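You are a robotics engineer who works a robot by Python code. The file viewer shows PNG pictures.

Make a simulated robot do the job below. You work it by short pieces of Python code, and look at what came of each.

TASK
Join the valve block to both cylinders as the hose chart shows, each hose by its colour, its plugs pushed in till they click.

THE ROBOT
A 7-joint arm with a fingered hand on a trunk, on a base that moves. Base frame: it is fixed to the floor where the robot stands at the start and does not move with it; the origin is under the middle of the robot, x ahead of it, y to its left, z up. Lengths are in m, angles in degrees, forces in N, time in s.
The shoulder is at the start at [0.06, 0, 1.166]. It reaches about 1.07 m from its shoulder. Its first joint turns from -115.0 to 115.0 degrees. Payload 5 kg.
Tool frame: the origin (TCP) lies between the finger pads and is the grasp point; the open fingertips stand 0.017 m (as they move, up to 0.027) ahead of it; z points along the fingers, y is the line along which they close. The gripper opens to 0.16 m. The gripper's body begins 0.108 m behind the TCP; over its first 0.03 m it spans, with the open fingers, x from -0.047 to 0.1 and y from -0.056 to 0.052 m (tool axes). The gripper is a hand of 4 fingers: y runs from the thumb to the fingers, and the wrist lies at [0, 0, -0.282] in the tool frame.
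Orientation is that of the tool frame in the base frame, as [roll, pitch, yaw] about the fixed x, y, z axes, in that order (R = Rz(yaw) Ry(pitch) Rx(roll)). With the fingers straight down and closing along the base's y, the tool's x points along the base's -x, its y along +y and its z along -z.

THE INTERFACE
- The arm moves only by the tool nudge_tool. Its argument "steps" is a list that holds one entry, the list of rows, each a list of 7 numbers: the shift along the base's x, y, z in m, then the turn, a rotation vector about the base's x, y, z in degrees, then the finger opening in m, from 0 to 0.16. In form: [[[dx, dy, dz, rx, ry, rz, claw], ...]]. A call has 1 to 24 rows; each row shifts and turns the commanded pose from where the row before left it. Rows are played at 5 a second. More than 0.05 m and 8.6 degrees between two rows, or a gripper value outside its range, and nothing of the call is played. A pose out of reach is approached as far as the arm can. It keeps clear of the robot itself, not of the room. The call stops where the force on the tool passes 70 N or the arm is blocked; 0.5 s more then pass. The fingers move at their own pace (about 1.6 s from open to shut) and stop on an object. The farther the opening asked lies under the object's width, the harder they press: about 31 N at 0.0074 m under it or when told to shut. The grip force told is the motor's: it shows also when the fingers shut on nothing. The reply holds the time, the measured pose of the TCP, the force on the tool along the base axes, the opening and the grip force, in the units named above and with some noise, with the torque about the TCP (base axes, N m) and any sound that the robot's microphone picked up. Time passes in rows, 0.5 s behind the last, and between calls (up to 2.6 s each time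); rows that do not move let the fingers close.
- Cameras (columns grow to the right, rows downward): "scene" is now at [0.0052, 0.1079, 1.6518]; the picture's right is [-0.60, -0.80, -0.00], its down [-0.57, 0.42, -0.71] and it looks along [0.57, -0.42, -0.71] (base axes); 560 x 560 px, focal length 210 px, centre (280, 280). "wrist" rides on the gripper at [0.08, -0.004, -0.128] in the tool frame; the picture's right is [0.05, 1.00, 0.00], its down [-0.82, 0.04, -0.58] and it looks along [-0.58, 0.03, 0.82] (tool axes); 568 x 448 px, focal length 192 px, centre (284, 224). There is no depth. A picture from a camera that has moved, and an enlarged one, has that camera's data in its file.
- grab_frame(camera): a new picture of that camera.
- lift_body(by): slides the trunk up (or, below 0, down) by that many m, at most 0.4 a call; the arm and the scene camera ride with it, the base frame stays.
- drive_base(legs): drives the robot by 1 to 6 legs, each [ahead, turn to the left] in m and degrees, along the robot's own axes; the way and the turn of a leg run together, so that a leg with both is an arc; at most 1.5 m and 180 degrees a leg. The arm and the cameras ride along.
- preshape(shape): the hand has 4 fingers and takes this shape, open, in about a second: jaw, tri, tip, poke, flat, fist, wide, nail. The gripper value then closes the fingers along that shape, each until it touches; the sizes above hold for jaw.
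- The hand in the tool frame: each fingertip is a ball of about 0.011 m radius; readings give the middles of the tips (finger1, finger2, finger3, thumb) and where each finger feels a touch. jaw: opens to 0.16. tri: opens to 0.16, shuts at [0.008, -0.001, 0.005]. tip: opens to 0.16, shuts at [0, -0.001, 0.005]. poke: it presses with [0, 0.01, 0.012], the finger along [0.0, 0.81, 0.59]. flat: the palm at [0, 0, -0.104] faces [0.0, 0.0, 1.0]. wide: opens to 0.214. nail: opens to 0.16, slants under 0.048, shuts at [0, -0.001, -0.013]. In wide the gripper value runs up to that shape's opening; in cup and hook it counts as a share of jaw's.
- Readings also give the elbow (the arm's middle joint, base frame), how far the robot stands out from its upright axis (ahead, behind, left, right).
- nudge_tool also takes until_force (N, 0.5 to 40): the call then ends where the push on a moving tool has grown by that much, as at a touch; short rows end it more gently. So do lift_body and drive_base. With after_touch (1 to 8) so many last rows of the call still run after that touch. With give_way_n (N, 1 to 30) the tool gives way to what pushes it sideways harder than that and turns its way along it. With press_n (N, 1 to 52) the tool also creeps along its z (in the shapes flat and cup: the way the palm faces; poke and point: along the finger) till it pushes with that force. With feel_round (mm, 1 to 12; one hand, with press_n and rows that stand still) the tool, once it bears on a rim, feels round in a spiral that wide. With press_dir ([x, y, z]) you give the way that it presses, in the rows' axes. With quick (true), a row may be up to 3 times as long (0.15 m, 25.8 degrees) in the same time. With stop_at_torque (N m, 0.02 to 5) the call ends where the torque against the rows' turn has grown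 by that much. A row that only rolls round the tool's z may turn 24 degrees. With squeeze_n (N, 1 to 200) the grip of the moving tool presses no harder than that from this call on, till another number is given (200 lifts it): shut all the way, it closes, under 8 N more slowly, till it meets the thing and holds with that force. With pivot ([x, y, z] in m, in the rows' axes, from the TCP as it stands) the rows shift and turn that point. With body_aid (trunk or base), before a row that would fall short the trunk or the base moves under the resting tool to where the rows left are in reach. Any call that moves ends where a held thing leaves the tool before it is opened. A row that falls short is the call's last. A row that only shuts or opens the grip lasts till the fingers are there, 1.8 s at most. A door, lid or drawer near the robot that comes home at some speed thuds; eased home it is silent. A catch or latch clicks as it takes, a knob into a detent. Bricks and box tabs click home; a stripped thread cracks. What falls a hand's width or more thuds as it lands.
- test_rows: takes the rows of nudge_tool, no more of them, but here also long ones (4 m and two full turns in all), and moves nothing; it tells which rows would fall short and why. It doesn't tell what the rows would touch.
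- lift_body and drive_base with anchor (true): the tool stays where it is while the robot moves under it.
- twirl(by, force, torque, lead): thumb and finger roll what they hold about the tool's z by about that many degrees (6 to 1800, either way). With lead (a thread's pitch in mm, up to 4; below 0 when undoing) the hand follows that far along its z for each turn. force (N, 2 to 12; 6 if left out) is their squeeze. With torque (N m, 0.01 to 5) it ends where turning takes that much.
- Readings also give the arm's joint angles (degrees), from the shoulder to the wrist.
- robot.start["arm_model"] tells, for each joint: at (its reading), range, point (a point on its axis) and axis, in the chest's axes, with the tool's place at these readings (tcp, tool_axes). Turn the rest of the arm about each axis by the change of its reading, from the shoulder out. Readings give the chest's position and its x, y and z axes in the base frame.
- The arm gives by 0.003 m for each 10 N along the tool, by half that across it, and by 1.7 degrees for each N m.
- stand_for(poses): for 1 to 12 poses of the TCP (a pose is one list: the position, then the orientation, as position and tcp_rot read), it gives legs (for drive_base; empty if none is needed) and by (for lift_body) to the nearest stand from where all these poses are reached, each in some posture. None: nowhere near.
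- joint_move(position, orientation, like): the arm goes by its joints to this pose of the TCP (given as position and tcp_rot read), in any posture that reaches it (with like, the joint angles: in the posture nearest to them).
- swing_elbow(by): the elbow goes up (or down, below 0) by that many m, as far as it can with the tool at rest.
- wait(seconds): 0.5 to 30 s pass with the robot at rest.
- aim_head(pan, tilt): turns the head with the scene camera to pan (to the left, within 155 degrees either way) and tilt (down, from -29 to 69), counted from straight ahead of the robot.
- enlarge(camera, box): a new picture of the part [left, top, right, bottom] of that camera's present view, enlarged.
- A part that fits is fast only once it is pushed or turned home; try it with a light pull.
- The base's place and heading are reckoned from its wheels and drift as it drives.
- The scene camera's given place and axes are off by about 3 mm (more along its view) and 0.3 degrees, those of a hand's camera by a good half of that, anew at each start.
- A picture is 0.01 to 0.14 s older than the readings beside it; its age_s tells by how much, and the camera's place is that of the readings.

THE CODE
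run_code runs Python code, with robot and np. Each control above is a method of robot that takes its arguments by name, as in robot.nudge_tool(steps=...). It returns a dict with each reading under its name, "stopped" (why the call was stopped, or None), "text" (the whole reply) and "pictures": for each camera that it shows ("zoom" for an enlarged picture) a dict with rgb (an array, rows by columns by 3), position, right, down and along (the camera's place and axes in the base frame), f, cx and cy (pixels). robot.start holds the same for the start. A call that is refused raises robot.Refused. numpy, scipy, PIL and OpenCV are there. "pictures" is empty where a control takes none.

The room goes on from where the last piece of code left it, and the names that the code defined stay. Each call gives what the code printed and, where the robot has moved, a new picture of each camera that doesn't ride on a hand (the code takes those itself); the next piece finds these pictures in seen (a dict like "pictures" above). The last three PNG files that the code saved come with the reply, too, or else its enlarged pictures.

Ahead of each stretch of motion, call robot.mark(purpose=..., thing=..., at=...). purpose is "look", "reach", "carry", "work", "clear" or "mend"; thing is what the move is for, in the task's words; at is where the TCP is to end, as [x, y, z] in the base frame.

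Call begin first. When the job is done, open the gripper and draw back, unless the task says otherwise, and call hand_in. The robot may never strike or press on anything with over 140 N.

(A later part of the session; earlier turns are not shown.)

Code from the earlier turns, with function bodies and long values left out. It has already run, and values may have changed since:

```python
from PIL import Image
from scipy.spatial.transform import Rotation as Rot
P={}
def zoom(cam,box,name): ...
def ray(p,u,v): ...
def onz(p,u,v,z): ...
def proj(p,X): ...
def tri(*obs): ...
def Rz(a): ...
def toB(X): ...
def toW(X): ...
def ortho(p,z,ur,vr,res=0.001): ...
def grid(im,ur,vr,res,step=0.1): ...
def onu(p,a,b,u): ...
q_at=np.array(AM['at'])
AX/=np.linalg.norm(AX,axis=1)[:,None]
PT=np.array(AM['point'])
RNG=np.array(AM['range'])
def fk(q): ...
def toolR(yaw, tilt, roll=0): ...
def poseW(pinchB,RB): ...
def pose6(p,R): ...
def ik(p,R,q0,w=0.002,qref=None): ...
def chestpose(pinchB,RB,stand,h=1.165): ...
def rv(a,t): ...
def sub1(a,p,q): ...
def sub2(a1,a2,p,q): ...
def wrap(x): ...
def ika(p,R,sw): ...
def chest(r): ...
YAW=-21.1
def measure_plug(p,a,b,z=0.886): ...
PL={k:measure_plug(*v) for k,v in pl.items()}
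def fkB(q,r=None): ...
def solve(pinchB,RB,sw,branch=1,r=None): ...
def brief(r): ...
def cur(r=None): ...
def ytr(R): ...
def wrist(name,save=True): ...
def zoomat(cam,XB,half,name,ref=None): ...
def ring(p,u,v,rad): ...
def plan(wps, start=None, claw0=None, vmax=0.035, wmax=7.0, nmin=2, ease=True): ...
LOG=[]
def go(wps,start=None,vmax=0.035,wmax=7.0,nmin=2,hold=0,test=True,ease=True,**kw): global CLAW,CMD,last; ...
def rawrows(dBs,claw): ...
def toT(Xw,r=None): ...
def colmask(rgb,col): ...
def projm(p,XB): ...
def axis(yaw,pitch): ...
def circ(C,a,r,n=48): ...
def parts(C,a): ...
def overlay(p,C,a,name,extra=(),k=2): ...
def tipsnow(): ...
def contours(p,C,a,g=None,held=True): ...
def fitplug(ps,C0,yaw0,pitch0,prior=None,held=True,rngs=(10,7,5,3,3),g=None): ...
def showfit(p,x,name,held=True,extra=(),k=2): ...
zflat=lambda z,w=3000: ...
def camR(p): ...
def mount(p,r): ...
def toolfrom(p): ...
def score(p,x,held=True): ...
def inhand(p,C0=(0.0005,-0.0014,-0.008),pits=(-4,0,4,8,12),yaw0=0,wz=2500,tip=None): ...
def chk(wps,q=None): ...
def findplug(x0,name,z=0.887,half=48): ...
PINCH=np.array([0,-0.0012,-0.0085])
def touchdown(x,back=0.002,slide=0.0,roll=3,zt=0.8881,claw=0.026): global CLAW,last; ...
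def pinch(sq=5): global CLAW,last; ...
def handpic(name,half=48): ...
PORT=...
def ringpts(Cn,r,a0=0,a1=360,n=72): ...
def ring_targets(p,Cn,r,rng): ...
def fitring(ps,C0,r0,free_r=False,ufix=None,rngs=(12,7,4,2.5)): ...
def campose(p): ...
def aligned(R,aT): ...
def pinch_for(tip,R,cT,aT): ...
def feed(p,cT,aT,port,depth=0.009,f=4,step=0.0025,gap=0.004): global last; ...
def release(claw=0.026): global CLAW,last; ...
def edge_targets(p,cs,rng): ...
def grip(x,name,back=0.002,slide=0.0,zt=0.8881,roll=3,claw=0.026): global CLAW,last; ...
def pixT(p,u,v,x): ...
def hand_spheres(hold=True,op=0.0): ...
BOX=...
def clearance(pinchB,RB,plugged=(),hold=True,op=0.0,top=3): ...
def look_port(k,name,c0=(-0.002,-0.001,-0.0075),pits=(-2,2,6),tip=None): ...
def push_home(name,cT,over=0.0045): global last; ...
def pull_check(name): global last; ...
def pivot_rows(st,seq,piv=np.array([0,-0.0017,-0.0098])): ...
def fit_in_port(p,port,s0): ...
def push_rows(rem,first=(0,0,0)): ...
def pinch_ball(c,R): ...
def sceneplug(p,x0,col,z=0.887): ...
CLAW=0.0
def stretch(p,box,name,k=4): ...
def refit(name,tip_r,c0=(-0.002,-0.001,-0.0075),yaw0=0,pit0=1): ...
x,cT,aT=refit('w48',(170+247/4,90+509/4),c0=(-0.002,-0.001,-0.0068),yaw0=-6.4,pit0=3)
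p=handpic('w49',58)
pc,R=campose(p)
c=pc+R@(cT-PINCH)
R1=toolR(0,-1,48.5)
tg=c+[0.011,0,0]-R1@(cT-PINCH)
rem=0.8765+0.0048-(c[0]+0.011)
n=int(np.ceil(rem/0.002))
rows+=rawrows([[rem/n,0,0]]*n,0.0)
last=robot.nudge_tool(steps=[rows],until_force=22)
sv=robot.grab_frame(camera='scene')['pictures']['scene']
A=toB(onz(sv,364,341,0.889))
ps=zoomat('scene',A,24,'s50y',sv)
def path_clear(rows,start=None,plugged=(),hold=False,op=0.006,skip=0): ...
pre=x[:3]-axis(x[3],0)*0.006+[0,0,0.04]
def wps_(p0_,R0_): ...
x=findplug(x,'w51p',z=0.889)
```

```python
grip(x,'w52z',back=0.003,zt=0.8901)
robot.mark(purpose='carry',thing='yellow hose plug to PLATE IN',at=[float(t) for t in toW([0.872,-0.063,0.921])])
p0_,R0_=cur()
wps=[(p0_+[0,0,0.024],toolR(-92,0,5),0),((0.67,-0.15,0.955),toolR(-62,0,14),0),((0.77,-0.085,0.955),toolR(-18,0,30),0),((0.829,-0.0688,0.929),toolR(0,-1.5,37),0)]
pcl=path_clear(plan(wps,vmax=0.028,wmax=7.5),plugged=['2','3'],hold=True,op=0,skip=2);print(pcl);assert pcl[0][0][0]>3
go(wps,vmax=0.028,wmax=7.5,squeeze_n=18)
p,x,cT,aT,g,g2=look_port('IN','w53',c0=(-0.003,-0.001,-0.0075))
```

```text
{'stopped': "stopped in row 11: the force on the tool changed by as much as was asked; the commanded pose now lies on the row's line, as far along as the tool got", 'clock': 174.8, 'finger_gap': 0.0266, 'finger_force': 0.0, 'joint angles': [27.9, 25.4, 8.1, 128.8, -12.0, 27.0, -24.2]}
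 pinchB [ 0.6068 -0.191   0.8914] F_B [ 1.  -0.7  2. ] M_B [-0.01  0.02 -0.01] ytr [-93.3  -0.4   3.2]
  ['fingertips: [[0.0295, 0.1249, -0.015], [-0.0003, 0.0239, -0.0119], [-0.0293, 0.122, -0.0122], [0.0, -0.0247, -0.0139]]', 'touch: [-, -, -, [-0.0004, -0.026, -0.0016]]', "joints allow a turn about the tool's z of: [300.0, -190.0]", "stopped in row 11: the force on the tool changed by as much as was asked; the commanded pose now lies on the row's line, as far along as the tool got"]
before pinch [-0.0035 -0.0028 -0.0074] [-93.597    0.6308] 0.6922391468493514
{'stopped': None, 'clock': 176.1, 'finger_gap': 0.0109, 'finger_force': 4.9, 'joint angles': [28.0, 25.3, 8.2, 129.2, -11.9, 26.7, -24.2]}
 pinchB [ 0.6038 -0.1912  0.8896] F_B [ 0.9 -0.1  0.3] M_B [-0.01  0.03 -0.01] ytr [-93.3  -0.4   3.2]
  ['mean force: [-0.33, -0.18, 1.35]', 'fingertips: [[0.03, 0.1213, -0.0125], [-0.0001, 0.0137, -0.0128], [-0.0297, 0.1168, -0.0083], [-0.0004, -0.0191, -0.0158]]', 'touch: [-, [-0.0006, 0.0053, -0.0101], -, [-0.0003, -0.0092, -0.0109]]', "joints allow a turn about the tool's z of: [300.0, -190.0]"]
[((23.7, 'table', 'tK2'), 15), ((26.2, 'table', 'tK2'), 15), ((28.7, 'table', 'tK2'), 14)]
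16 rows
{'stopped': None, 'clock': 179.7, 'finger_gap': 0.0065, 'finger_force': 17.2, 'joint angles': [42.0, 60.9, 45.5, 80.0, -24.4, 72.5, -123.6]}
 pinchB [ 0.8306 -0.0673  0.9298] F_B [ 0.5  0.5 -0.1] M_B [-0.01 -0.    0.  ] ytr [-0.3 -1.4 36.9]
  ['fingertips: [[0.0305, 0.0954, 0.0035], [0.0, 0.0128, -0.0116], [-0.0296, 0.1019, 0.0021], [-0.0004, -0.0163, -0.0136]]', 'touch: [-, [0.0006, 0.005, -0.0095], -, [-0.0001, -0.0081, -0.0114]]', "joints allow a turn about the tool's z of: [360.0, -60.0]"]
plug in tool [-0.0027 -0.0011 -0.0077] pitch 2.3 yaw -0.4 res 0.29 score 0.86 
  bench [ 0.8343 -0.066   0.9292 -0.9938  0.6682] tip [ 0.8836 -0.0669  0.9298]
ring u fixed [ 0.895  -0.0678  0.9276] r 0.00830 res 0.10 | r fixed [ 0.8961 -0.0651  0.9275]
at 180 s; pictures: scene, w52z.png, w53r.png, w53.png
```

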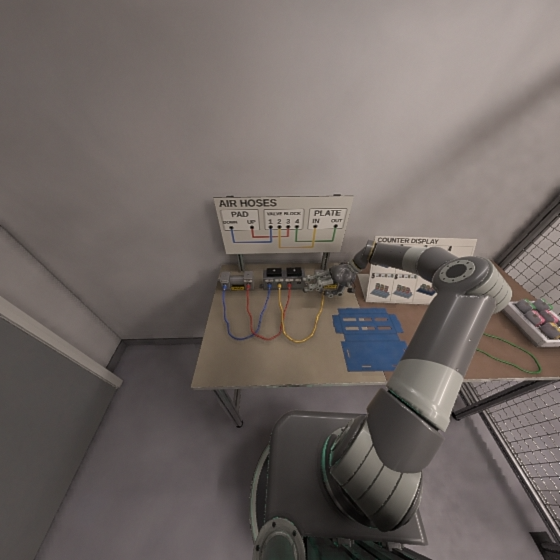

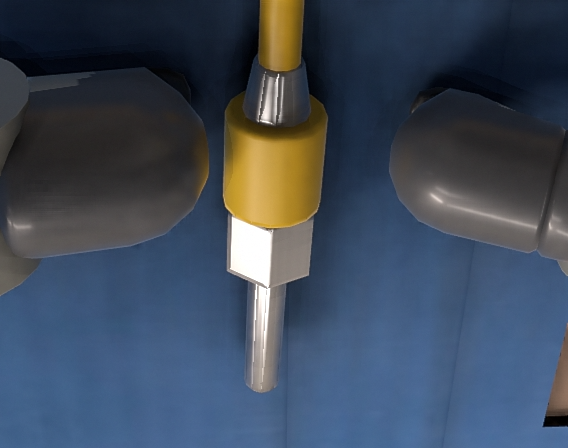

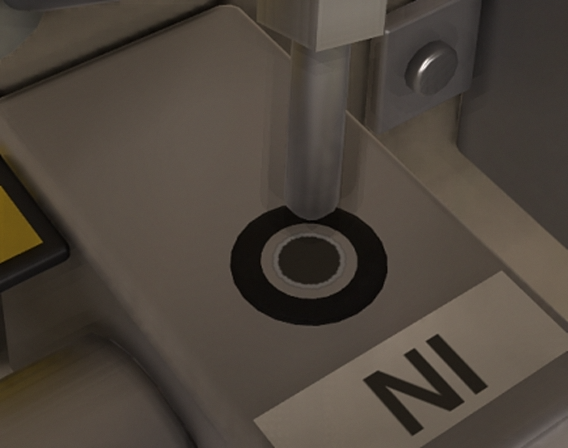

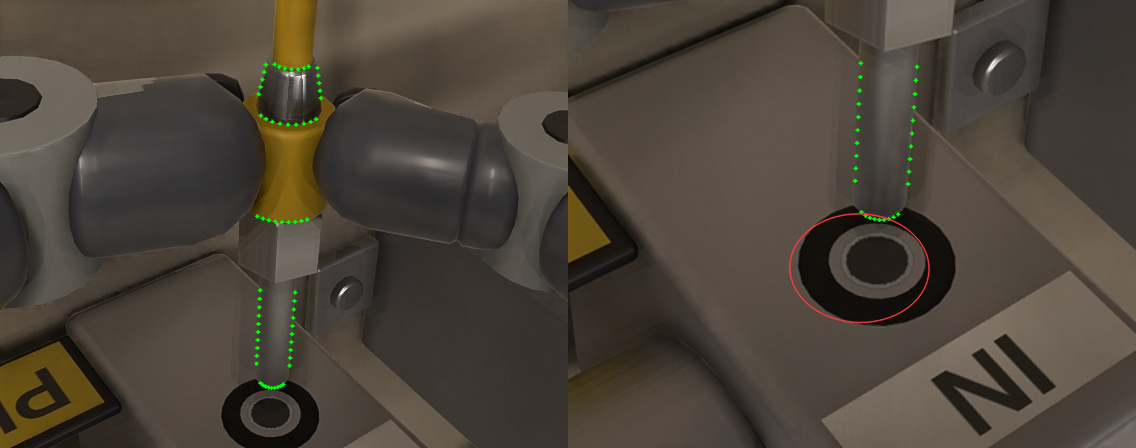

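```python
g,e=fitring([P['w53r']],onu(P['w53r'],309,262,0.895),0.0095,True,0.895);print(g,e)
Image.fromarray(showfit(P['w53r'],x,None,extra=[ringpts(g[:3],g[3])],k=1)).save('ov1.png')
zoomat('scene',[0.86,-0.2,1.04],55,'s53z')
pts=fkB(np.array(last['joint angles']))[2];print('elbow',pts[3],'wrist',pts[5])
Image.open('ov1.png').save('ov1.png')
```

```text
[ 0.895  -0.0657  0.9282  0.0094] 0.13545837209131661
elbow [ 0.4865 -0.2536  1.33  ] wrist [ 0.8369 -0.2297  1.1491]
at 180 s; pictures: s53z.png, ov1.png
```

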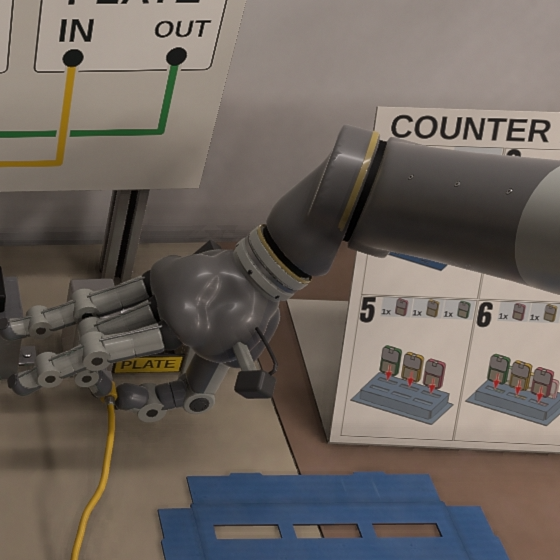

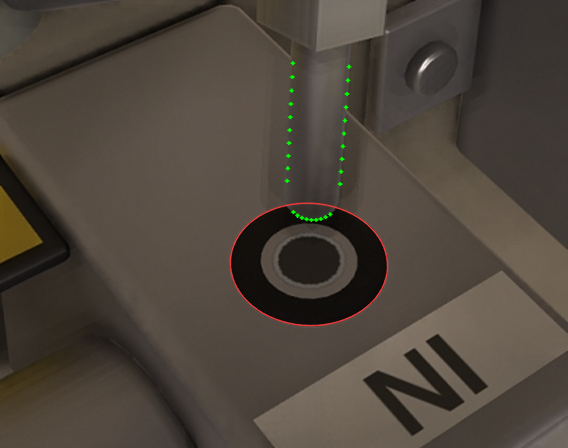

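```python
robot.mark(purpose='work',thing='yellow hose plug into PLATE IN',at=[float(t) for t in toW([0.874,-0.061,0.922])])
feed(p,cT,aT,g[:3]+[0,0,0.0002],depth=0.012,f=5.5)
p=handpic('w54',58);pc,R=campose(p);print(pc,ytr(R))
c=pc+R@(cT-PINCH);print('depth',c[0]+0.0493-0.895)
if c[0]+0.0493-0.895>0.008:
    rows=pivot_rows((pc,R),[(-1,38,0.002),(2,39.5,0.004),(5,41,0.006),(7.5,42.5,0.008),(9,43.5,0.010)])
    last=robot.nudge_tool(steps=[rows],squeeze_n=8,until_force=12);brief(last)
    p=handpic('w55',58);pc,R=campose(p);print(pc,ytr(R))
    gg,e=fitring([p],g[:3],0.00948,False,0.895);x=fit_in_port(p,gg[:3],0.028);showfit(p,x,'w55',extra=[ringpts(gg[:3],gg[3])],k=1)
```

```text
{'stopped': None, 'clock': 181.8, 'finger_gap': 0.0065, 'finger_force': 18.1, 'joint angles': [38.5, 63.6, 44.4, 72.9, -26.6, 77.9, -125.6]}
 pinchB [ 0.8513 -0.0672  0.9295] F_B [-3.3  0.   0.7] M_B [-0.01 -0.   -0.05] ytr [ 0.5 -2.1 37. ]
  ['fingertips: [[0.0305, 0.0954, 0.0035], [0.0, 0.0128, -0.0116], [-0.0296, 0.1019, 0.0021], [-0.0004, -0.0163, -0.0136]]', 'touch: [-, [0.0, 0.0048, -0.0098], -, [0.0, -0.0078, -0.0113]]', "joints allow a turn about the tool's z of: [360.0, -60.0]"]
[ 0.8525 -0.0685  0.93  ] [ 0.5678 -2.1144 36.9641]
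depth 0.009442863361775022
{'stopped': None, 'clock': 183.2, 'finger_gap': 0.0066, 'finger_force': 7.6, 'joint angles': [47.3, 64.7, 50.1, 81.9, -17.2, 61.6, -123.9]}
 pinchB [ 0.861  -0.0675  0.9295] F_B [-5.8 -0.3 -0.2] M_B [ 0.01 -0.06 -0.03] ytr [-0.2  8.8 43.4]
  ['fingertips: [[0.0309, 0.0945, 0.0051], [0.0, 0.0128, -0.0116], [-0.0299, 0.1029, 0.0016], [0.0004, -0.0172, -0.014]]', 'touch: [-, [0.0009, 0.0052, -0.009], -, [0.001, -0.0076, -0.0102]]', "joints allow a turn about the tool's z of: [360.0, -60.0]"]
[ 0.8619 -0.0677  0.9288] [-0.3556  8.7434 43.4912]
sleeve to face 0.0405 yaw 10.0 pitch -9.5 res 0.27 in tool [ 0.0049 -0.0015 -0.017 ]
at 183 s; pictures: scene, w54.png, w55.png
```

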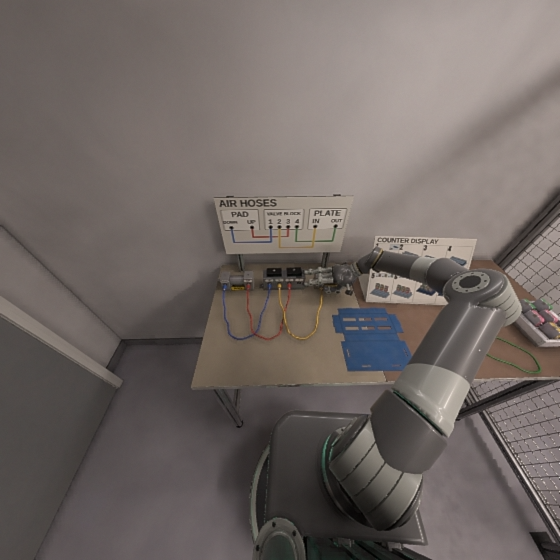

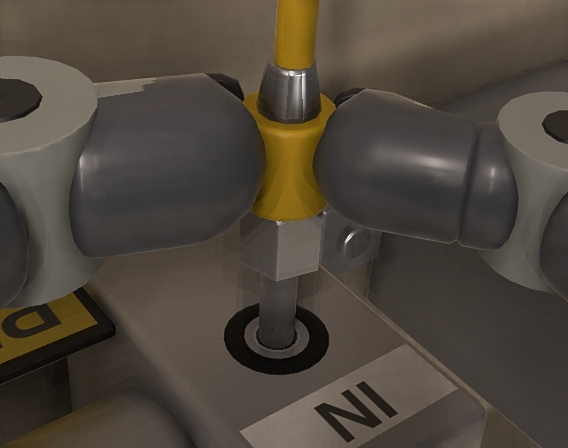

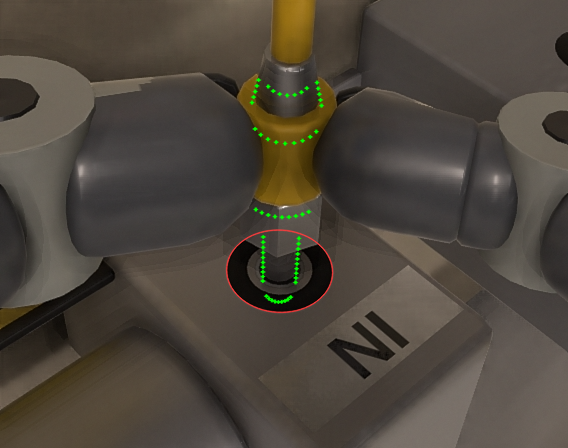

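```python
import inspect
print(cur()[0], ytr(cur()[1]), CLAW)
```

```text
[ 0.861  -0.0675  0.9295] [-0.2197  8.8191 43.3597] 0.0
at 183 s; pictures: none, as the robot has not moved
```

```python
robot.mark(purpose='work',thing='yellow hose plug into port IN',at=[float(x) for x in poseW(np.array([0.876,-0.0675,0.9295]),cur()[1])[0]])
last=robot.nudge_tool(steps=[push_rows(0.0165)],until_force=22,squeeze_n=19);brief(last);print(last['text'])
p=handpic('in_push',58);print(campose(p)[0])
```

```text
{'stopped': None, 'clock': 185.2, 'finger_gap': 0.0062, 'finger_force': 18.8, 'joint angles': [45.4, 66.0, 49.6, 78.4, -18.0, 63.6, -124.1]}
 pinchB [ 0.874  -0.0685  0.9286] F_B [-16.1   0.6   3. ] M_B [-0.04 -0.04 -0.06] ytr [-0.1  8.7 43.4]
  ['fingertips: [[0.0306, 0.0948, 0.0043], [0.0, 0.0128, -0.0116], [-0.03, 0.1021, 0.0017], [0.0003, -0.0167, -0.0138]]', 'touch: [-, [-0.0028, 0.0049, -0.0068], -, [-0.0015, -0.0084, -0.0067]]', "joints allow a turn about the tool's z of: [360.0, -60.0]", 'heard: snap']
clock: 185.2
position: [0.7943, -0.3728, 0.9233]
tcp_rot: [136.3, 6.3, 152.8]
ft_force: [-14.8, 6.4, 3.0]
moment: [-0.05, -0.02, -0.06]
finger_gap: 0.0062
finger_force: 18.8
shape: nail
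fingertips: [[0.0306, 0.0948, 0.0043], [0.0, 0.0128, -0.0116], [-0.03, 0.1021, 0.0017], [0.0003, -0.0167, -0.0138]]
touch: [-, [-0.0028, 0.0049, -0.0068], -, [-0.0015, -0.0084, -0.0067]]
joint angles: [45.4, 66.0, 49.6, 78.4, -18.0, 63.6, -124.1]
elbow: [0.3484, -0.4319, 1.3039]
joints allow a turn about the tool's z of: [360.0, -60.0]
trunk travel left (down, up): [-0.776, 0.214]
robot x, y, heading: [0.1463, -0.0723, -25.8]
stands out: [0.752, 0.302, 0.345, 0.345]
chest position: [0.148, -0.0715, 1.1663]
chest axes: [[0.9008, -0.4342, 0.0015], [0.4342, 0.9008, 0.0001], [-0.0014, 0.0005, 1.0]]
head pan, tilt: [2.9, 45.1]
heard: snap
[ 0.8751 -0.0681  0.9291]
at 185 s; pictures: scene, in_push.png
```

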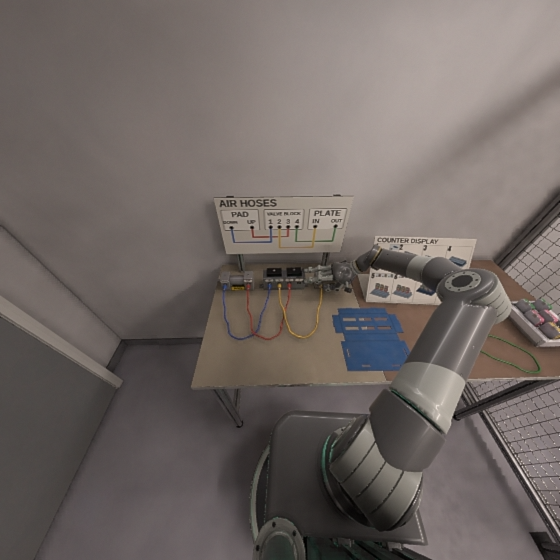

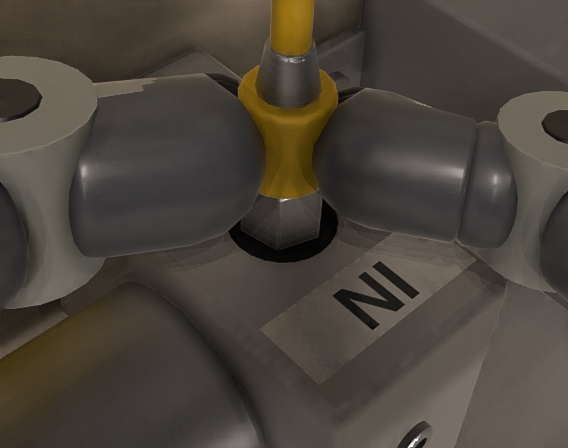

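```python
pull_check('in_pull')
```

```text
{'stopped': None, 'clock': 186.3, 'finger_gap': 0.0058, 'finger_force': 19.2, 'joint angles': [46.0, 65.6, 49.8, 79.3, -17.8, 62.9, -124.2]}
 pinchB [ 0.8729 -0.0679  0.9295] F_B [3.3 2.  1.5] M_B [-0.02  0.03  0.05] ytr [-0.1  9.1 43.2]
  ['mean force: [3.04, 0.53, 1.41]', 'fingertips: [[0.0306, 0.0948, 0.0043], [0.0, 0.0128, -0.0116], [-0.03, 0.1021, 0.0017], [0.0003, -0.0167, -0.0138]]', 'touch: [-, [-0.0035, 0.0054, -0.0054], -, [-0.0022, -0.0084, -0.0065]]', "joints allow a turn about the tool's z of: [360.0, -60.0]"]
[ 0.8734 -0.0677  0.9306]
at 186 s; pictures: scene, in_pull.png
```

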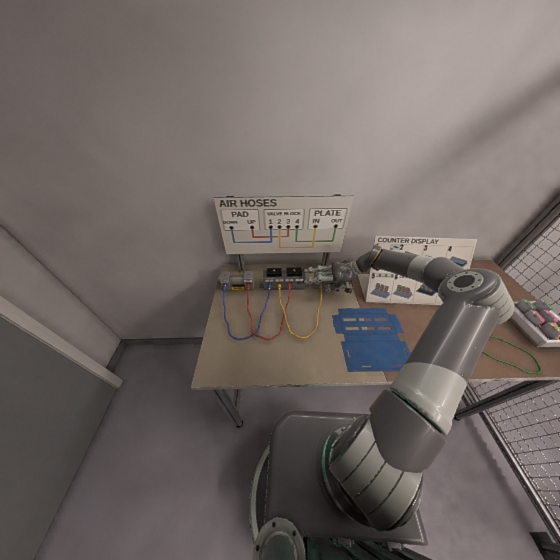

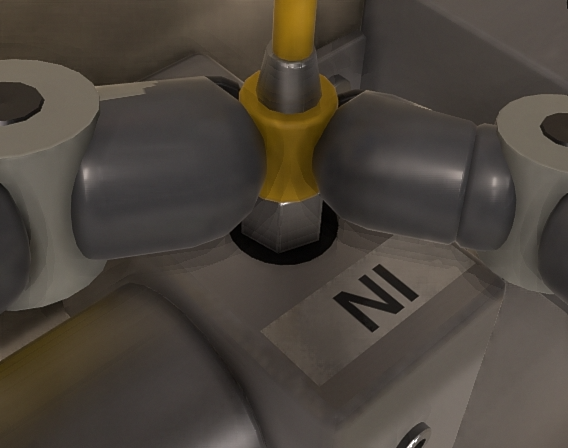

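```python
last=robot.nudge_tool(steps=[rawrows([[-0.0013,0,0],[0,0,0],[0,0,0]],0.0)]);brief(last)
p=handpic('in_pull2',58);print(campose(p)[0])
```

```text
{'stopped': None, 'clock': 187.0, 'finger_gap': 0.0055, 'finger_force': 19.3, 'joint angles': [46.1, 65.4, 49.8, 79.5, -17.7, 62.7, -124.1]}
 pinchB [ 0.8726 -0.0679  0.9297] F_B [6.5 1.1 0.1] M_B [-0.03  0.05  0.09] ytr [-0.1  9.1 43.1]
  ['mean force: [5.94, -1.4, 0.96]', 'fingertips: [[0.0306, 0.0948, 0.0043], [0.0, 0.0128, -0.0116], [-0.03, 0.1021, 0.0017], [0.0003, -0.0167, -0.0138]]', 'touch: [-, [-0.0022, 0.0048, -0.0055], -, [-0.0022, -0.0084, -0.0066]]', "joints allow a turn about the tool's z of: [360.0, -60.0]"]
[ 0.8731 -0.0677  0.9307]
at 187 s; pictures: scene, in_pull2.png
```

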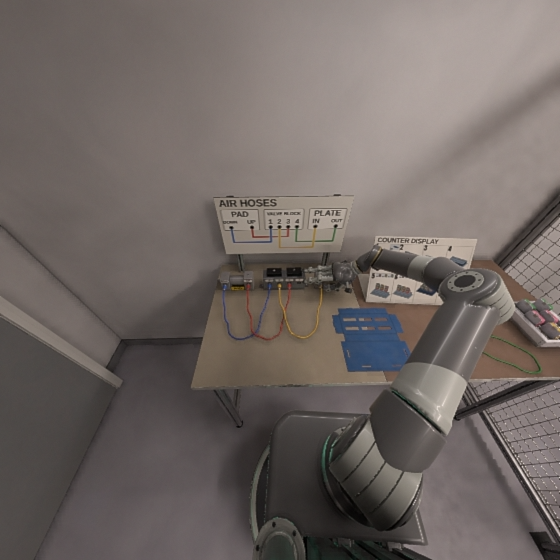

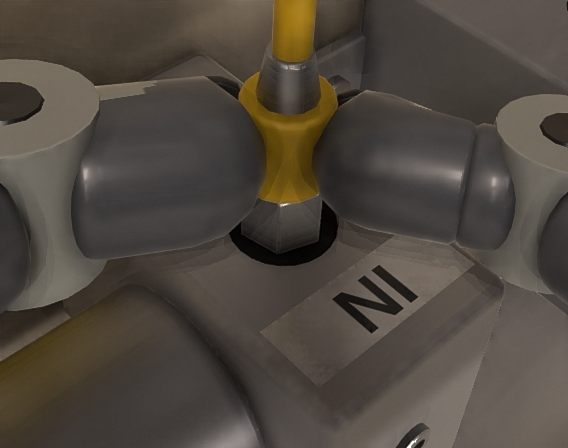

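```python
p0,R0=cur()
print(clearance(p0+[0.0015,0,0],R0,('2','3'),True,0.010,5))
print(clearance(p0+[0.0015,0,0],R0,('2','3'),False,0.006,5))
print(BOX)
w1=p0+[-0.014,0,0.002]-R0[:,2]*0.026
wps=[(w1,R0,0.026),(w1+[-0.05,0.0,0.06],toolR(0,8,35),0.026),(w1+[-0.13,0.01,0.14],toolR(5,5,20),0.026)]
rows=plan(wps,claw0=0.026);print(len(rows),path_clear(rows,plugged=('2','3'),hold=False))
print(PL)
```

```text
[(6.7, 'solR', 'f3'), (9.8, 'capIN', 't'), (11.3, 'capOUT', 'tK1'), (11.8, 'table', 'tK2'), (12.8, 'barL', 'tK2')]
[(9.8, 'capIN', 't'), (11.4, 'capOUT', 'tK1'), (12.7, 'barL', 'tK2'), (14.5, 'table', 'tK2'), (32.3, 'solR', 'f3')]
{'block': ((0.895, 0.003, 0.88), (0.96, 0.2025, 0.9605)), 'solL': ((0.906, 0.113, 0.96), (0.95, 0.185, 0.9805)), 'solR': ((0.906, 0.0205, 0.96), (0.95, 0.0925, 0.9805)), 'table': ((0.45, -1.1, 0.8), (1.1, 0.44, 0.88)), 'chart': ((1.0, -0.2, 1.02), (1.03, 0.38, 1.31)), 'capDOWN': ((0.895, np.float64(0.3615), 0.88), (0.952, np.float64(0.40650000000000003), 0.9615)), 'capUP': ((0.895, np.float64(0.25129999999999997), 0.88), (0.952, np.float64(0.2963), 0.9615)), 'capIN': ((0.895, np.float64(-0.09129999999999999), 0.88), (0.952, np.float64(-0.0463), 0.9615)), 'capOUT': ((0.895, np.float64(-0.20229999999999998), 0.88), (0.952, np.float64(-0.1573), 0.9615)), 'barP': ((0.901, 0.296, 0.905), (0.945, 0.362, 0.95)), 'barL': ((0.901, -0.157, 0.905), (0.945, -0.091, 0.95)), 'rod': ((0.917, -0.226, 0.92), (0.93, -0.2, 0.935))}
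8 [((15.6, 'capIN', 't'), 0), ((20.0, 'capOUT', 'tK1'), 0), ((28.6, 'capOUT', 'tK1'), 1)]
{'yL': array([ 0.5885,  0.2681,  0.887 , 65.8418,  1.1426]), 'yR': array([  0.6077,  -0.1944,   0.889 , -93.3883,   0.9521]), 'bF': array([   0.6978,    0.1403,    0.887 , -106.948 ,    0.    ]), 'rL': array([0.7605, 0.0555, 0.887 , 0.    , 0.    ]), 'rR': array([  0.775 ,  -0.0429,   0.887 , -53.0757,   0.5584]), 'bN': array([  0.6477,   0.1685,   0.887 , -81.2716,   0.    ])}
at 187 s; pictures: none, as the robot has not moved
```

```python
wps=[(w1,R0,0.026),(w1+[-0.05,0.0,0.06],toolR(0,8,35),0.026),(w1+[-0.14,0.0,0.15],toolR(5,5,20),0.026)]
robot.mark(purpose='clear',thing='yellow hose plug in port IN',at=[float(x) for x in poseW(*wps[-1][:2])[0]])
release()
go(wps)
s=robot.grab_frame(camera='scene')['pictures']['scene']
ps=zoomat('scene',np.array([0.63,-0.60,0.887]),47,'green_scene',s)
zoomat('scene',np.array([0.86,-0.06,0.92]),47,'in_done',s)
```

```text
{'stopped': None, 'clock': 187.9, 'finger_gap': 0.0162, 'finger_force': 0.0, 'joint angles': [46.1, 65.4, 49.8, 79.7, -17.7, 62.7, -124.1]}
 pinchB [ 0.8714 -0.0683  0.9293] F_B [-0.3  0.2  0.3] M_B [-0.01  0.06 -0.02] ytr [-0.3  8.8 43.3]
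  ['fingertips: [[0.0297, 0.0988, 0.0024], [0.0007, 0.0191, -0.0113], [-0.0293, 0.1057, -0.0003], [0.0004, -0.0225, -0.0134]]', "joints allow a turn about the tool's z of: [360.0, -60.0]"]
9 rows
{'stopped': None, 'clock': 190.3, 'finger_gap': 0.026, 'finger_force': 0.1, 'joint angles': [60.7, 25.8, 58.0, 105.4, -20.7, 70.9, -123.4]}
 pinchB [ 0.7157 -0.084   1.1014] F_B [-1.5  0.5  0.4] M_B [-0.05 -0.03 -0.05] ytr [ 5.3  5.3 20. ]
  ['fingertips: [[0.0305, 0.1216, -0.0127], [-0.0002, 0.0236, -0.011], [-0.0308, 0.1215, -0.0123], [0.0, -0.0264, -0.0143]]', "joints allow a turn about the tool's z of: [320.0, -70.0]"]
at 190 s; pictures: scene, green_scene.png, in_done.png
```

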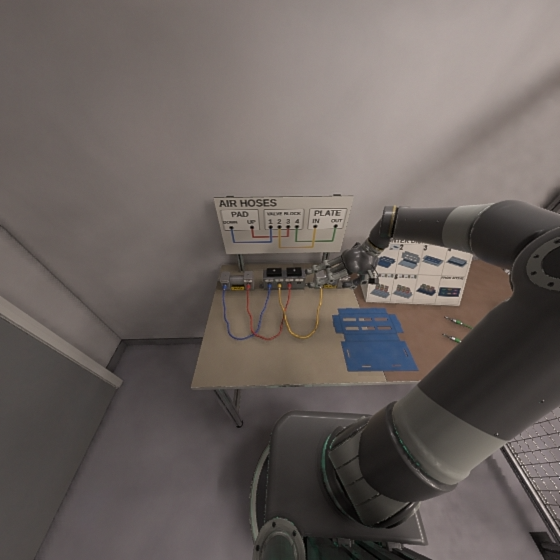

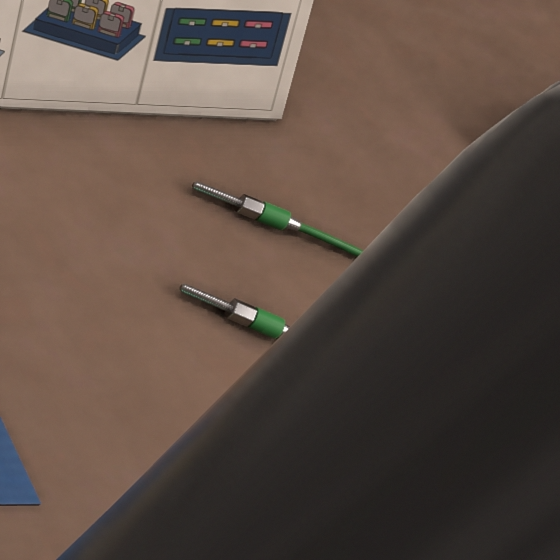

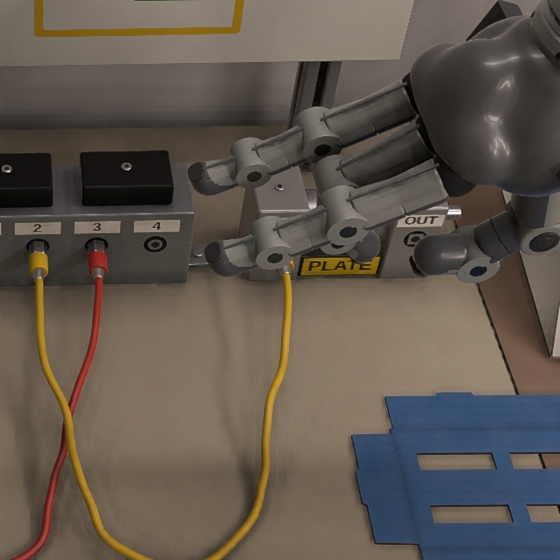

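```python
print(measure_plug(ps,(266,324),(181,290),0.887));print(measure_plug(ps,(275,216),(194,186),0.887))
A,ya,_=measure_plug(ps,(266,324),(181,290),0.887);gN=sceneplug(ps,np.r_[A,ya,0],col('g'))
A,ya,_=measure_plug(ps,(275,216),(194,186),0.887);gF=sceneplug(ps,np.r_[A,ya,0],col('g'))
PL['gN']=gN;PL['gF']=gF
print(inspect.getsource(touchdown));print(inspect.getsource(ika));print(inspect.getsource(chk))
print([ (j['range']) for j in robot.start['arm_model']['joints']] if 'joints' in robot.start['arm_model'] else robot.start['arm_model'])
for sw in (-40,-20,0,20,40,60):
    for br in (-1,1):
        try: print(sw,br,np.round(solve(gN[:3]+[0,0,0.04],toolR(gN[3],0,3),sw,br),0))
        except Exception as e: print(sw,br,'fail')
print(last['elbow'],toB(last['elbow']))
```

```text
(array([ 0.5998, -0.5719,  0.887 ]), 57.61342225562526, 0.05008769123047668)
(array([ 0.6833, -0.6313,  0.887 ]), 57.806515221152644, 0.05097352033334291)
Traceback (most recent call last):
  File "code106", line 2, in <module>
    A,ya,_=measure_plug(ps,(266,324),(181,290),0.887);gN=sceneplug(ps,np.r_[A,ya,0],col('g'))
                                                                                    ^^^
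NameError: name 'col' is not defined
at 190 s; pictures: none, as the robot has not moved
```

```python
A,ya,_=measure_plug(ps,(266,324),(181,290),0.887);gN=np.r_[A,ya,0]
A,ya,_=measure_plug(ps,(275,216),(194,186),0.887);gF=np.r_[A,ya,0]
try:
    gN=sceneplug(ps,gN,'g');gF=sceneplug(ps,gF,'g')
except Exception as e: print('err',e)
PL['gN']=gN;PL['gF']=gF
print(robot.start['arm_model'])
for sw in (-40,-20,0,20,40,60):
    for br in (-1,1):
        try: print(sw,br,np.round(solve(gN[:3]+[0,0,0.04],toolR(gN[3],0,3),sw,br),0))
        except Exception as e: print(sw,br,'fail')
print(last['elbow'],toB(last['elbow']))
```

```text
err min() iterable argument is empty
{'at': [20.61, 25.36, -68.37, 86.47, -7.81, 101.36, 149.11], 'range': [[-112.0, 112.0], [-18.0, 155.0], [-147.0, 147.0], [2.0, 147.0], [-164.0, 164.0], [-164.0, 164.0], [-172.0, 172.0]], 'point': [[0.06, 0.0001, -0.0999], [0.06, 0.0001, 0.0001], [0.1065, -0.0174, 0.1049], [0.2145, -0.0972, 0.3434], [0.2315, -0.2259, 0.3667], [0.234, -0.4918, 0.3394], [0.234, -0.4919, 0.2694]], 'axis': [[0.0, -0.0001, -1.0], [0.3519, 0.936, -0.0001], [0.4009, -0.1507, 0.9036], [0.916, 0.0494, -0.3981], [0.0094, -0.9947, -0.1019], [0.7433, -0.4446, -0.4999], [0.0001, -0.0005, -1.0]], 'slides': [False, False, False, False, False, False, False], 'tcp': [0.234, -0.492, 0.0577], 'tool_axes': [[-1.0, -0.0003, -0.0001], [-0.0003, 1.0, -0.0005], [0.0001, -0.0005, -1.0]]}
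-40 -1 fail
-40 1 fail
-20 -1 fail
-20 1 fail
0 -1 fail
0 1 fail
20 -1 fail
20 1 fail
40 -1 fail
40 1 fail
60 -1 fail
60 1 fail
[0.2456, -0.2821, 1.5043] [ 0.3307 -0.1748  1.5043]
at 190 s; pictures: none, as the robot has not moved
```

```python
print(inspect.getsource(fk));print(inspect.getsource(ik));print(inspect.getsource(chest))
src=inspect.getsource(ika).replace('R0.T','RT0.T');RT0=np.array(robot.start['arm_model']['tool_axes']).T
exec(src)
import traceback
try: print(solve(gN[:3]+[0,0,0.04],toolR(gN[3],0,3),0,-1))
except Exception: traceback.print_exc()
print(fkB(np.array(last['joint angles']))[:2], cur())
```

```text
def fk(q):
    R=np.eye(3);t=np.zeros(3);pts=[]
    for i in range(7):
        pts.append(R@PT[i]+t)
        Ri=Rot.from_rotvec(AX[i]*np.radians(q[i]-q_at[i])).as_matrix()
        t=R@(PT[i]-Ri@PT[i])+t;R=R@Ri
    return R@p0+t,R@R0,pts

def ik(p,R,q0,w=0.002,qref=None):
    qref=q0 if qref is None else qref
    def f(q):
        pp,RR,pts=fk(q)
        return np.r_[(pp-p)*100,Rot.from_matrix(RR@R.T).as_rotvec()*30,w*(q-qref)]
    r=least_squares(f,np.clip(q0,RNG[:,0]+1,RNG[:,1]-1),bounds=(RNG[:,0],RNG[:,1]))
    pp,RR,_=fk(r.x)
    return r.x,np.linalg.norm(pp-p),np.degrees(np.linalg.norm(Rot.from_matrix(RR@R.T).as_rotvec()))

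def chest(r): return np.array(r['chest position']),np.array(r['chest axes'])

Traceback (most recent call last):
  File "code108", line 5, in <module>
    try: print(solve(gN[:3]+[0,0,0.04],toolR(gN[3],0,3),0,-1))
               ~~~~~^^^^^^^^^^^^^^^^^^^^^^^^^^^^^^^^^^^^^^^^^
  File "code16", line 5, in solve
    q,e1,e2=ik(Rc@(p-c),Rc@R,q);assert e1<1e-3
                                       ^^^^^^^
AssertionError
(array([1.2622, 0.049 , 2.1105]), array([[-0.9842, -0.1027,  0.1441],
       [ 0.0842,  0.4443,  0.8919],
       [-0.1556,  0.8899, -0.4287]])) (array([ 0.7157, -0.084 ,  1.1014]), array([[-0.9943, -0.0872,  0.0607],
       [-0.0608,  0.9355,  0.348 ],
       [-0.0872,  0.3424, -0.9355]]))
at 190 s; pictures: none, as the robot has not moved
```

```python
PT0=np.array(robot.start['arm_model']['tcp'])
def fk(q):
    R=np.eye(3);t=np.zeros(3);pts=[]
    for i in range(7):
        pts.append(R@PT[i]+t)
        Ri=Rot.from_rotvec(AX[i]*np.radians(q[i]-q_at[i])).as_matrix()
        t=R@(PT[i]-Ri@PT[i])+t;R=R@Ri
    return R@PT0+t,R@RT0,pts
print(fkB(np.array(last['joint angles']))[:2], toB(last['position']))
for sw in (-40,-20,0,20,40,60):
    for br in (-1,1):
        try:
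            q=solve(gN[:3]+[0,0,0.04],toolR(gN[3],0,3),sw,br);print(sw,br,np.round(q,0),fkB(q)[2][3].round(2))
        except Exception as e: print(sw,br,'fail')
print('port4')
for sw in (-40,-20,0,20,40,60):
    for br in (-1,1):
        try:
            q=solve([0.86,0.032,0.93],toolR(0,30,28),sw,br);q2=solve([0.83,0.032,0.93],toolR(0,-2,25),sw,br);print(sw,br,np.round(q,0),np.round(q2,0),fkB(q)[2][3].round(2))
        except Exception as e: print(sw,br,'fail')
print('OUT')
for sw in (-40,-20,0,20,40,60):
    for br in (-1,1):
        try:
            q=solve([0.86,-0.18,0.93],toolR(0,30,28),sw,br);q2=solve([0.83,-0.18,0.93],toolR(0,-2,20),sw,br);print(sw,br,np.round(q,0),np.round(q2,0),fkB(q)[2][3].round(2))
        except Exception as e: print(sw,br,'fail')
```

```text
(array([ 0.7162, -0.0812,  1.0941]), array([[-0.9945, -0.0852,  0.0611],
       [-0.0588,  0.9356,  0.3481],
       [-0.0868,  0.3425, -0.9355]])) [ 0.7161 -0.0799  1.0939]
-40 -1 [  25.   62.  -49.   71. -113.  -82.  -23.] [ 0.52 -0.22  1.33]
-40 1 [ 25.  62. -49.  71.  21.  82. 110.] [ 0.52 -0.22  1.33]
-20 -1 [  34.   55.  -29.   71. -134.  -74.  -17.] [ 0.48 -0.24  1.36]
-20 1 [ 34.  55. -29.  71.   5.  74. 122.] [ 0.48 -0.24  1.36]
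0 -1 [  47.   52.   -7.   71. -156.  -71.   -6.] [ 0.43 -0.28  1.38]
0 1 [ 47.  52.  -7.  71. -15.  71. 134.] [ 0.43 -0.28  1.38]
20 -1 [  52.   52.    3.   71. -164.  -71.   -1.] [ 0.41 -0.29  1.38]
20 1 [ 60.  53.  17.  71. -36.  72. 146.] [ 0.37 -0.31  1.37]
40 -1 [ 73.  59.  41.  71. 164. -79.  20.] [ 0.32 -0.35  1.34]
40 1 [ 73.  58.  40.  71. -60.  79. 155.] [ 0.32 -0.35  1.35]
60 -1 [ 82.  68.  62.  71. 148. -91.  33.] [ 0.28 -0.38  1.29]
60 1 [ 81.  67.  60.  71. -83.  90. 159.] [ 0.28 -0.38  1.3 ]
port4
-40 -1 [-41.  53. -55. 112. -53. -71.  37.] [-32.  58. -51.  87. -84. -93.  73.] [0.51 0.15 1.38]
-40 1 fail
-20 -1 [-26.  42. -34. 112. -67. -53.  27.] [ -20.   49.  -31.   87. -105.  -79.   74.] [0.5  0.06 1.43]
-20 1 fail
0 -1 [ -4.  37.  -7. 112. -80. -36.  20.] [  -3.   45.   -7.   87. -126.  -68.   80.] [ 0.49 -0.03  1.45]
0 1 fail
20 -1 [ 15.  38.  15. 112. -93. -23.  19.] [  15.   47.   20.   87. -150.  -62.   93.] [ 0.48 -0.1   1.45]
20 1 fail
40 -1 [  30.   42.   34.  112.   57.   11. -156.] [ 40.  65.  63.  87. 164. -68. 127.] [ 0.47 -0.16  1.43]
40 1 [  30.   43.   35.  112. -118.  -11.   30.] [  31.   54.   45.   87.  -29.   62. -103.] [ 0.47 -0.16  1.43]
60 -1 [  29.   42.   33.  112.   59.   12. -158.] [ 41.  67.  66.  87. 161. -70. 130.] [ 0.47 -0.16  1.43]
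60 1 [ 54.  69.  71. 112. -94.  30. -36.] [ 40.  66.  65.  87. -56.  69. -89.] [ 0.45 -0.31  1.29]
OUT
-40 -1 [-13.  57. -51.  99. -60. -85.  36.] [-10.  61. -49.  75. -91. -98.  67.] [ 0.56 -0.    1.36]
-40 1 [-13.  57. -51.  99.  71.  85. 166.] [ -10.   61.  -48.   75.   29.   97. -172.] [ 0.56 -0.    1.36]
-20 -1 [  1.  48. -31.  99. -78. -68.  30.] [   0.   54.  -29.   75. -112.  -86.   70.] [ 0.53 -0.07  1.4 ]
-20 1 [ -1.  48. -33.  99.  66.  69. 172.] [   0.   54.  -29.   75.   18.   86. -161.] [ 0.53 -0.06  1.4 ]
0 -1 [ 19.  43.  -7.  99. -97. -52.  29.] [  14.   51.   -7.   75. -133.  -79.   76.] [ 0.49 -0.14  1.42]
0 1 [ -1.  48. -33.  99.  66.  69. 172.] [  14.   51.   -7.   75.    3.   79. -148.] [ 0.53 -0.06  1.4 ]
20 -1 [  38.   45.   19.   99. -121.  -38.   36.] [  29.   52.   18.   75. -154.  -75.   87.] [ 0.45 -0.21  1.42]
20 1 [  38.   45.   18.   99.   39.   39. -164.] [  28.   52.   17.   75.  -16.   75. -135.] [ 0.45 -0.21  1.42]
40 -1 [  57.   53.   45.   99. -164.  -29.   63.] [  35.   54.   28.   75. -164.  -75.   93.] [ 0.41 -0.29  1.38]
40 1 [  58.   54.   47.   99.   -3.   29. -128.] [  41.   57.   41.   75.  -38.   77. -122.] [ 0.4  -0.3   1.37]
60 -1 [ 70.  72.  70.  99. 141. -38. 108.] [ 51.  69.  64.  75. 164. -85. 118.] [ 0.36 -0.37  1.27]
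60 1 [ 70.  71.  69.  99. -57.  37. -92.] [  50.   67.   61.   75.  -62.   84. -113.] [ 0.36 -0.37  1.28]
at 190 s; pictures: none, as the robot has not moved
```

```python
def jpath(q0,q1,n=16,show=True):
    out=[]
    P0=fkB(q0)[0];P1=fkB(q1)[0];e=(P1-P0)/np.linalg.norm(P1-P0)
    for t in np.linspace(0,1,n):
        q=q0+(q1-q0)*t;p,R,pts=fkB(q);pc=p+R@PINCH
        dev=np.linalg.norm((p-P0)-e*np.clip((p-P0)@e,0,np.linalg.norm(P1-P0)))
        cl=clearance(pc,R,(),False,0.006,1)[0];out.append((dev,cl[0],p[2]))
        if show: print('%.2f'%t,p.round(3),R[:,2].round(2),'dev %.2f'%dev,cl,'wrist',pts[5].round(2))
    return np.array(out)
q0=np.array(last['joint angles'])
for zz in (0.10,0.16):
  for sw in (-20,-10,0):
    q1=solve(gN[:3]-axis(gN[3],0)*0.015+[0,0,zz],toolR(gN[3],0,3),sw,-1);o=jpath(q0,q1,show=False);print(zz,sw,q1.round(0),o[:,0].max().round(2),o[:,1].min(),o[:,2].min().round(3))
q1=solve(gN[:3]-axis(gN[3],0)*0.015+[0,0,0.10],toolR(gN[3],0,3),-10,-1);jpath(q0,q1);
```

```text
0.1 -20 [  35.   52.  -30.   67. -133.  -82.  -14.] 0.3 -4.8 0.975
0.1 -10 [  41.   50.  -19.   67. -143.  -80.   -9.] 0.31 -0.5 0.979
0.1 0 [  48.   49.   -7.   67. -153.  -79.   -5.] 0.33 4.2 0.979
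0.16 -20 [  35.   49.  -32.   64. -131.  -90.  -10.] 0.31 3.7 1.032
0.16 -10 [  41.   47.  -20.   64. -140.  -89.   -6.] 0.33 8.5 1.037
0.16 0 [  47.   45.   -8.   64. -150.  -88.   -2.] 0.34 13.1 1.039
0.00 [ 0.716 -0.081  1.094] [ 0.06  0.35 -0.94] dev 0.00 (205.3, 'table', 'tK2') wrist [ 0.7  -0.18  1.36]
0.07 [ 0.757 -0.171  1.075] [ 0.19  0.16 -0.97] dev 0.06 (142.2, 'card', 'tK2') wrist [ 0.7  -0.22  1.35]
0.13 [ 0.792 -0.26   1.069] [ 0.31 -0.03 -0.95] dev 0.12 (105.6, 'card', 'tK2') wrist [ 0.71 -0.25  1.34]
0.20 [ 0.82  -0.342  1.075] [ 0.41 -0.2  -0.89] dev 0.17 (73.6, 'card', 'f3K2') wrist [ 0.71 -0.29  1.33]
0.27 [ 0.844 -0.413  1.089] [ 0.5  -0.33 -0.8 ] dev 0.21 (26.0, 'card', 'f3') wrist [ 0.7  -0.32  1.31]
0.33 [ 0.863 -0.47   1.106] [ 0.59 -0.41 -0.7 ] dev 0.25 (10.3, 'card', 'f3') wrist [ 0.7  -0.35  1.3 ]
0.40 [ 0.879 -0.511  1.122] [ 0.66 -0.45 -0.6 ] dev 0.28 (2.1, 'card', 'f3') wrist [ 0.69 -0.39  1.29]
0.47 [ 0.89  -0.537  1.133] [ 0.73 -0.43 -0.53] dev 0.31 (-0.5, 'card', 'f3') wrist [ 0.68 -0.42  1.28]
0.53 [ 0.895 -0.551  1.133] [ 0.78 -0.38 -0.49] dev 0.31 (1.7, 'card', 'f3') wrist [ 0.67 -0.44  1.27]
0.60 [ 0.892 -0.554  1.122] [ 0.81 -0.3  -0.51] dev 0.31 (9.7, 'card', 'f3') wrist [ 0.66 -0.47  1.26]
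0.67 [ 0.879 -0.553  1.099] [ 0.8  -0.2  -0.56] dev 0.29 (26.0, 'card', 'f3') wrist [ 0.65 -0.5   1.26]
0.73 [ 0.851 -0.55   1.067] [ 0.74 -0.11 -0.66] dev 0.25 (41.0, 'card', 't') wrist [ 0.64 -0.52  1.25]
0.80 [ 0.807 -0.55   1.033] [ 0.63 -0.04 -0.78] dev 0.21 (53.7, 'card', 'tK2') wrist [ 0.63 -0.54  1.25]
0.87 [ 0.747 -0.556  1.001] [ 0.45  0.01 -0.89] dev 0.15 (70.2, 'table', 'f1') wrist [ 0.62 -0.56  1.25]
0.93 [ 0.674 -0.567  0.981] [ 0.22  0.03 -0.97] dev 0.08 (78.7, 'table', 'f1') wrist [ 0.61 -0.58  1.26]
1.00 [ 0.59  -0.584  0.979] [-0.04  0.03 -1.  ] dev 0.00 (99.4, 'table', 't') wrist [ 0.6  -0.59  1.26]
at 190 s; pictures: none, as the robot has not moved
```

```python
res=[]
for u in (0.46,0.52,0.58):
  for v in (-0.35,-0.45,-0.55):
    for z in (1.02,1.10,1.18):
      for (ya,ti,ro) in ((50,0,3),(40,15,3),(30,25,10),(20,35,10),(50,15,20),(50,0,30)):
        for sw in (-10,10):
            try: q1=solve([u,v,z],toolR(ya,ti,ro),sw,-1)
            except Exception: continue
            if np.any(q1<RNG[:,0]+5) or np.any(q1>RNG[:,1]-5): continue
            o=jpath(q0,q1,n=9,show=False);res.append((u,v,z,ya,ti,ro,sw,o[:,0].max(),o[:,1].min(),o[:,2].min(),*q1))
res=np.array(res);np.set_printoptions(linewidth=200,suppress=True)
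ok=res[(res[:,7]<0.195)&(res[:,8]>50)];print(len(res),len(ok))
d=np.linalg.norm(ok[:,:3]-gN[:3],axis=1);print(ok[np.argsort(d)[:15]].round(2))
ok=res[(res[:,8]>60)];d=np.linalg.norm(ok[:,:3]-gN[:3],axis=1);print(ok[np.argsort(d)[:15]].round(2))
```

```text
297 0
[]
[[   0.46   -0.55    1.02   20.     35.     10.     10.      0.34   60.1     1.01   80.5    41.26    6.47   83.88 -124.6   -87.32    5.58]
 [   0.52   -0.45    1.02   20.     35.     10.     10.      0.28   64.9     1.01   74.85   30.89    8.42  102.52 -124.75  -73.83    1.32]
 [   0.46   -0.45    1.02   20.     35.     10.    -10.      0.3    61.2     1.01   54.11   31.26  -25.37  105.45 -107.37  -87.14   -9.7 ]
 [   0.46   -0.45    1.02   20.     35.     10.     10.      0.31   78.7     1.01   81.51   29.21    8.82  105.45 -126.15  -76.1    -2.53]
 [   0.46   -0.45    1.02   40.     15.      3.     10.      0.32   76.3     1.01   71.93   24.49    9.53  105.53 -150.12  -68.36   -4.98]
 [   0.46   -0.45    1.02   30.     25.     10.     10.      0.33   69.2     1.01   75.45   29.26    8.42  101.1  -137.87  -78.33    1.48]
 [   0.46   -0.45    1.02   50.      0.      3.    -10.      0.29   63.4     1.01   30.17   24.05  -31.4   108.66 -149.19  -63.34  -15.47]
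 [   0.46   -0.45    1.02   40.     15.      3.    -10.      0.3    62.5     1.01   40.77   26.84  -28.85  105.53 -130.67  -73.97  -17.55]
 [   0.46   -0.55    1.1    40.     15.      3.     10.      0.36   63.1     1.09   71.55   31.97    5.97   80.38 -143.    -90.9     3.32]
 [   0.46   -0.55    1.1    20.     35.     10.     10.      0.35   61.6     1.08   80.33   35.98    6.3    80.31 -120.84  -97.24   14.18]
 [   0.52   -0.45    1.1    30.     25.     10.     10.      0.33   61.8     1.08   68.88   26.11    7.72   92.83 -132.58  -89.25   14.27]
 [   0.52   -0.45    1.1    40.     15.      3.     10.      0.32   64.4     1.08   64.88   22.06    8.36   95.97 -145.02  -81.2     7.09]
 [   0.52   -0.45    1.1    20.     35.     10.     10.      0.3    72.      1.08   75.08   24.52    8.68   99.15 -122.57  -83.96   10.74]
 [   0.58   -0.35    1.02   40.     15.      3.     10.      0.27   60.8     1.01   55.78   21.23   10.68  110.71 -149.39  -61.24    7.52]
 [   0.58   -0.35    1.02   20.     35.     10.     10.      0.24   69.2     1.01   66.6    23.02   10.38  115.95 -121.8   -62.47   -0.29]]
at 190 s; pictures: none, as the robot has not moved
```

```python
from scipy.optimize import minimize
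def leg(qa,qb,n=7):
    Ps=[];cl=[]
    for t in np.linspace(0,1,n):
        p,R,pts=fkB(qa+(qb-qa)*t);Ps.append(p);cl.append(min(0.80-p[0],p[2]-0.97))
    Ps=np.array(Ps);e=Ps[-1]-Ps[0];L=np.linalg.norm(e);e/=L
    dev=np.linalg.norm((Ps-Ps[0])-np.outer(np.clip((Ps-Ps[0])@e,0,L),e),axis=1).max()
    return np.linalg.norm(np.diff(Ps,axis=0),axis=1).sum(),dev,min(cl),Ps
qE=solve(gN[:3]-axis(gN[3],0)*0.012+[0,0,0.10],toolR(gN[3],0,3),-15,-1)
def cost(q):
    a=leg(q0,q);b=leg(q,qE)
    return a[0]+b[0]+0.002*(np.linalg.norm(q-q0)+np.linalg.norm(qE-q))+20*max(0,a[1]-0.12)+20*max(0,b[1]-0.12)+20*max(0,0.04-a[2])+20*max(0,-b[2])+0.05*max(0,q[5]+22)+0.05*max(0,q[3]-128)
qm=np.array([55,25,10,120,-95,-25,-50.])
r=minimize(cost,qm,method='Powell',options=dict(maxiter=6,xtol=0.5,ftol=1e-3));qm=r.x;print(qm.round(0),r.fun,qE.round(0))
jpath(q0,qm,8);print();jpath(qm,qE,8);
print(fkB(qm)[2][3],ytr(fkB(qm)[1]))
```

```text
[ 58.  24.  11. 119. -87. -22. -62.] 1.1587735007893967 [  38.   51.  -25.   68. -138.  -81.  -12.]
0.00 [ 0.716 -0.081  1.094] [ 0.06  0.35 -0.94] dev 0.00 (205.3, 'table', 'tK2') wrist [ 0.7  -0.18  1.36]
0.14 [ 0.731 -0.187  1.054] [ 0.17  0.1  -0.98] dev 0.03 (149.3, 'card', 'tK2') wrist [ 0.68 -0.22  1.33]
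0.29 [ 0.739 -0.283  1.036] [ 0.26 -0.12 -0.96] dev 0.04 (133.7, 'card', 'tK2') wrist [ 0.66 -0.25  1.31]
0.43 [ 0.741 -0.36   1.032] [ 0.36 -0.27 -0.89] dev 0.05 (100.0, 'card', 'f3') wrist [ 0.64 -0.28  1.28]
0.57 [ 0.739 -0.415  1.034] [ 0.45 -0.36 -0.81] dev 0.05 (91.2, 'card', 'f3') wrist [ 0.61 -0.31  1.26]
0.71 [ 0.731 -0.446  1.034] [ 0.54 -0.37 -0.75] dev 0.05 (83.4, 'table', 'f1') wrist [ 0.58 -0.34  1.25]
0.86 [ 0.715 -0.455  1.028] [ 0.61 -0.32 -0.72] dev 0.03 (73.7, 'table', 'f1') wrist [ 0.54 -0.37  1.23]
1.00 [ 0.687 -0.443  1.014] [ 0.65 -0.21 -0.73] dev 0.00 (63.3, 'table', 'f1') wrist [ 0.5  -0.39  1.22]

0.00 [ 0.687 -0.443  1.014] [ 0.65 -0.21 -0.73] dev 0.00 (63.3, 'table', 'f1') wrist [ 0.5  -0.39  1.22]
0.14 [ 0.706 -0.466  1.019] [ 0.68 -0.14 -0.72] dev 0.03 (66.7, 'table', 'f1') wrist [ 0.51 -0.43  1.22]
0.29 [ 0.714 -0.484  1.016] [ 0.68 -0.07 -0.73] dev 0.05 (65.3, 'table', 'f1') wrist [ 0.52 -0.47  1.22]
0.43 [ 0.709 -0.499  1.006] [ 0.62  0.   -0.78] dev 0.05 (61.3, 'table', 'f1') wrist [ 0.53 -0.5   1.23]
0.57 [ 0.693 -0.515  0.992] [ 0.52  0.06 -0.85] dev 0.05 (58.7, 'table', 'f1') wrist [ 0.55 -0.53  1.23]
0.71 [ 0.666 -0.532  0.979] [ 0.37  0.09 -0.92] dev 0.04 (62.4, 'table', 'f1') wrist [ 0.56 -0.56  1.24]
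0.86 [ 0.631 -0.554  0.972] [ 0.18  0.08 -0.98] dev 0.02 (77.8, 'table', 'f1') wrist [ 0.58 -0.58  1.25]
1.00 [ 0.592 -0.581  0.979] [-0.04  0.03 -1.  ] dev 0.00 (99.4, 'table', 't') wrist [ 0.6  -0.59  1.26]
[ 0.319  -0.185   1.5063] [ 14.5727  35.5097 -26.5465]
at 190 s; pictures: none, as the robot has not moved
```

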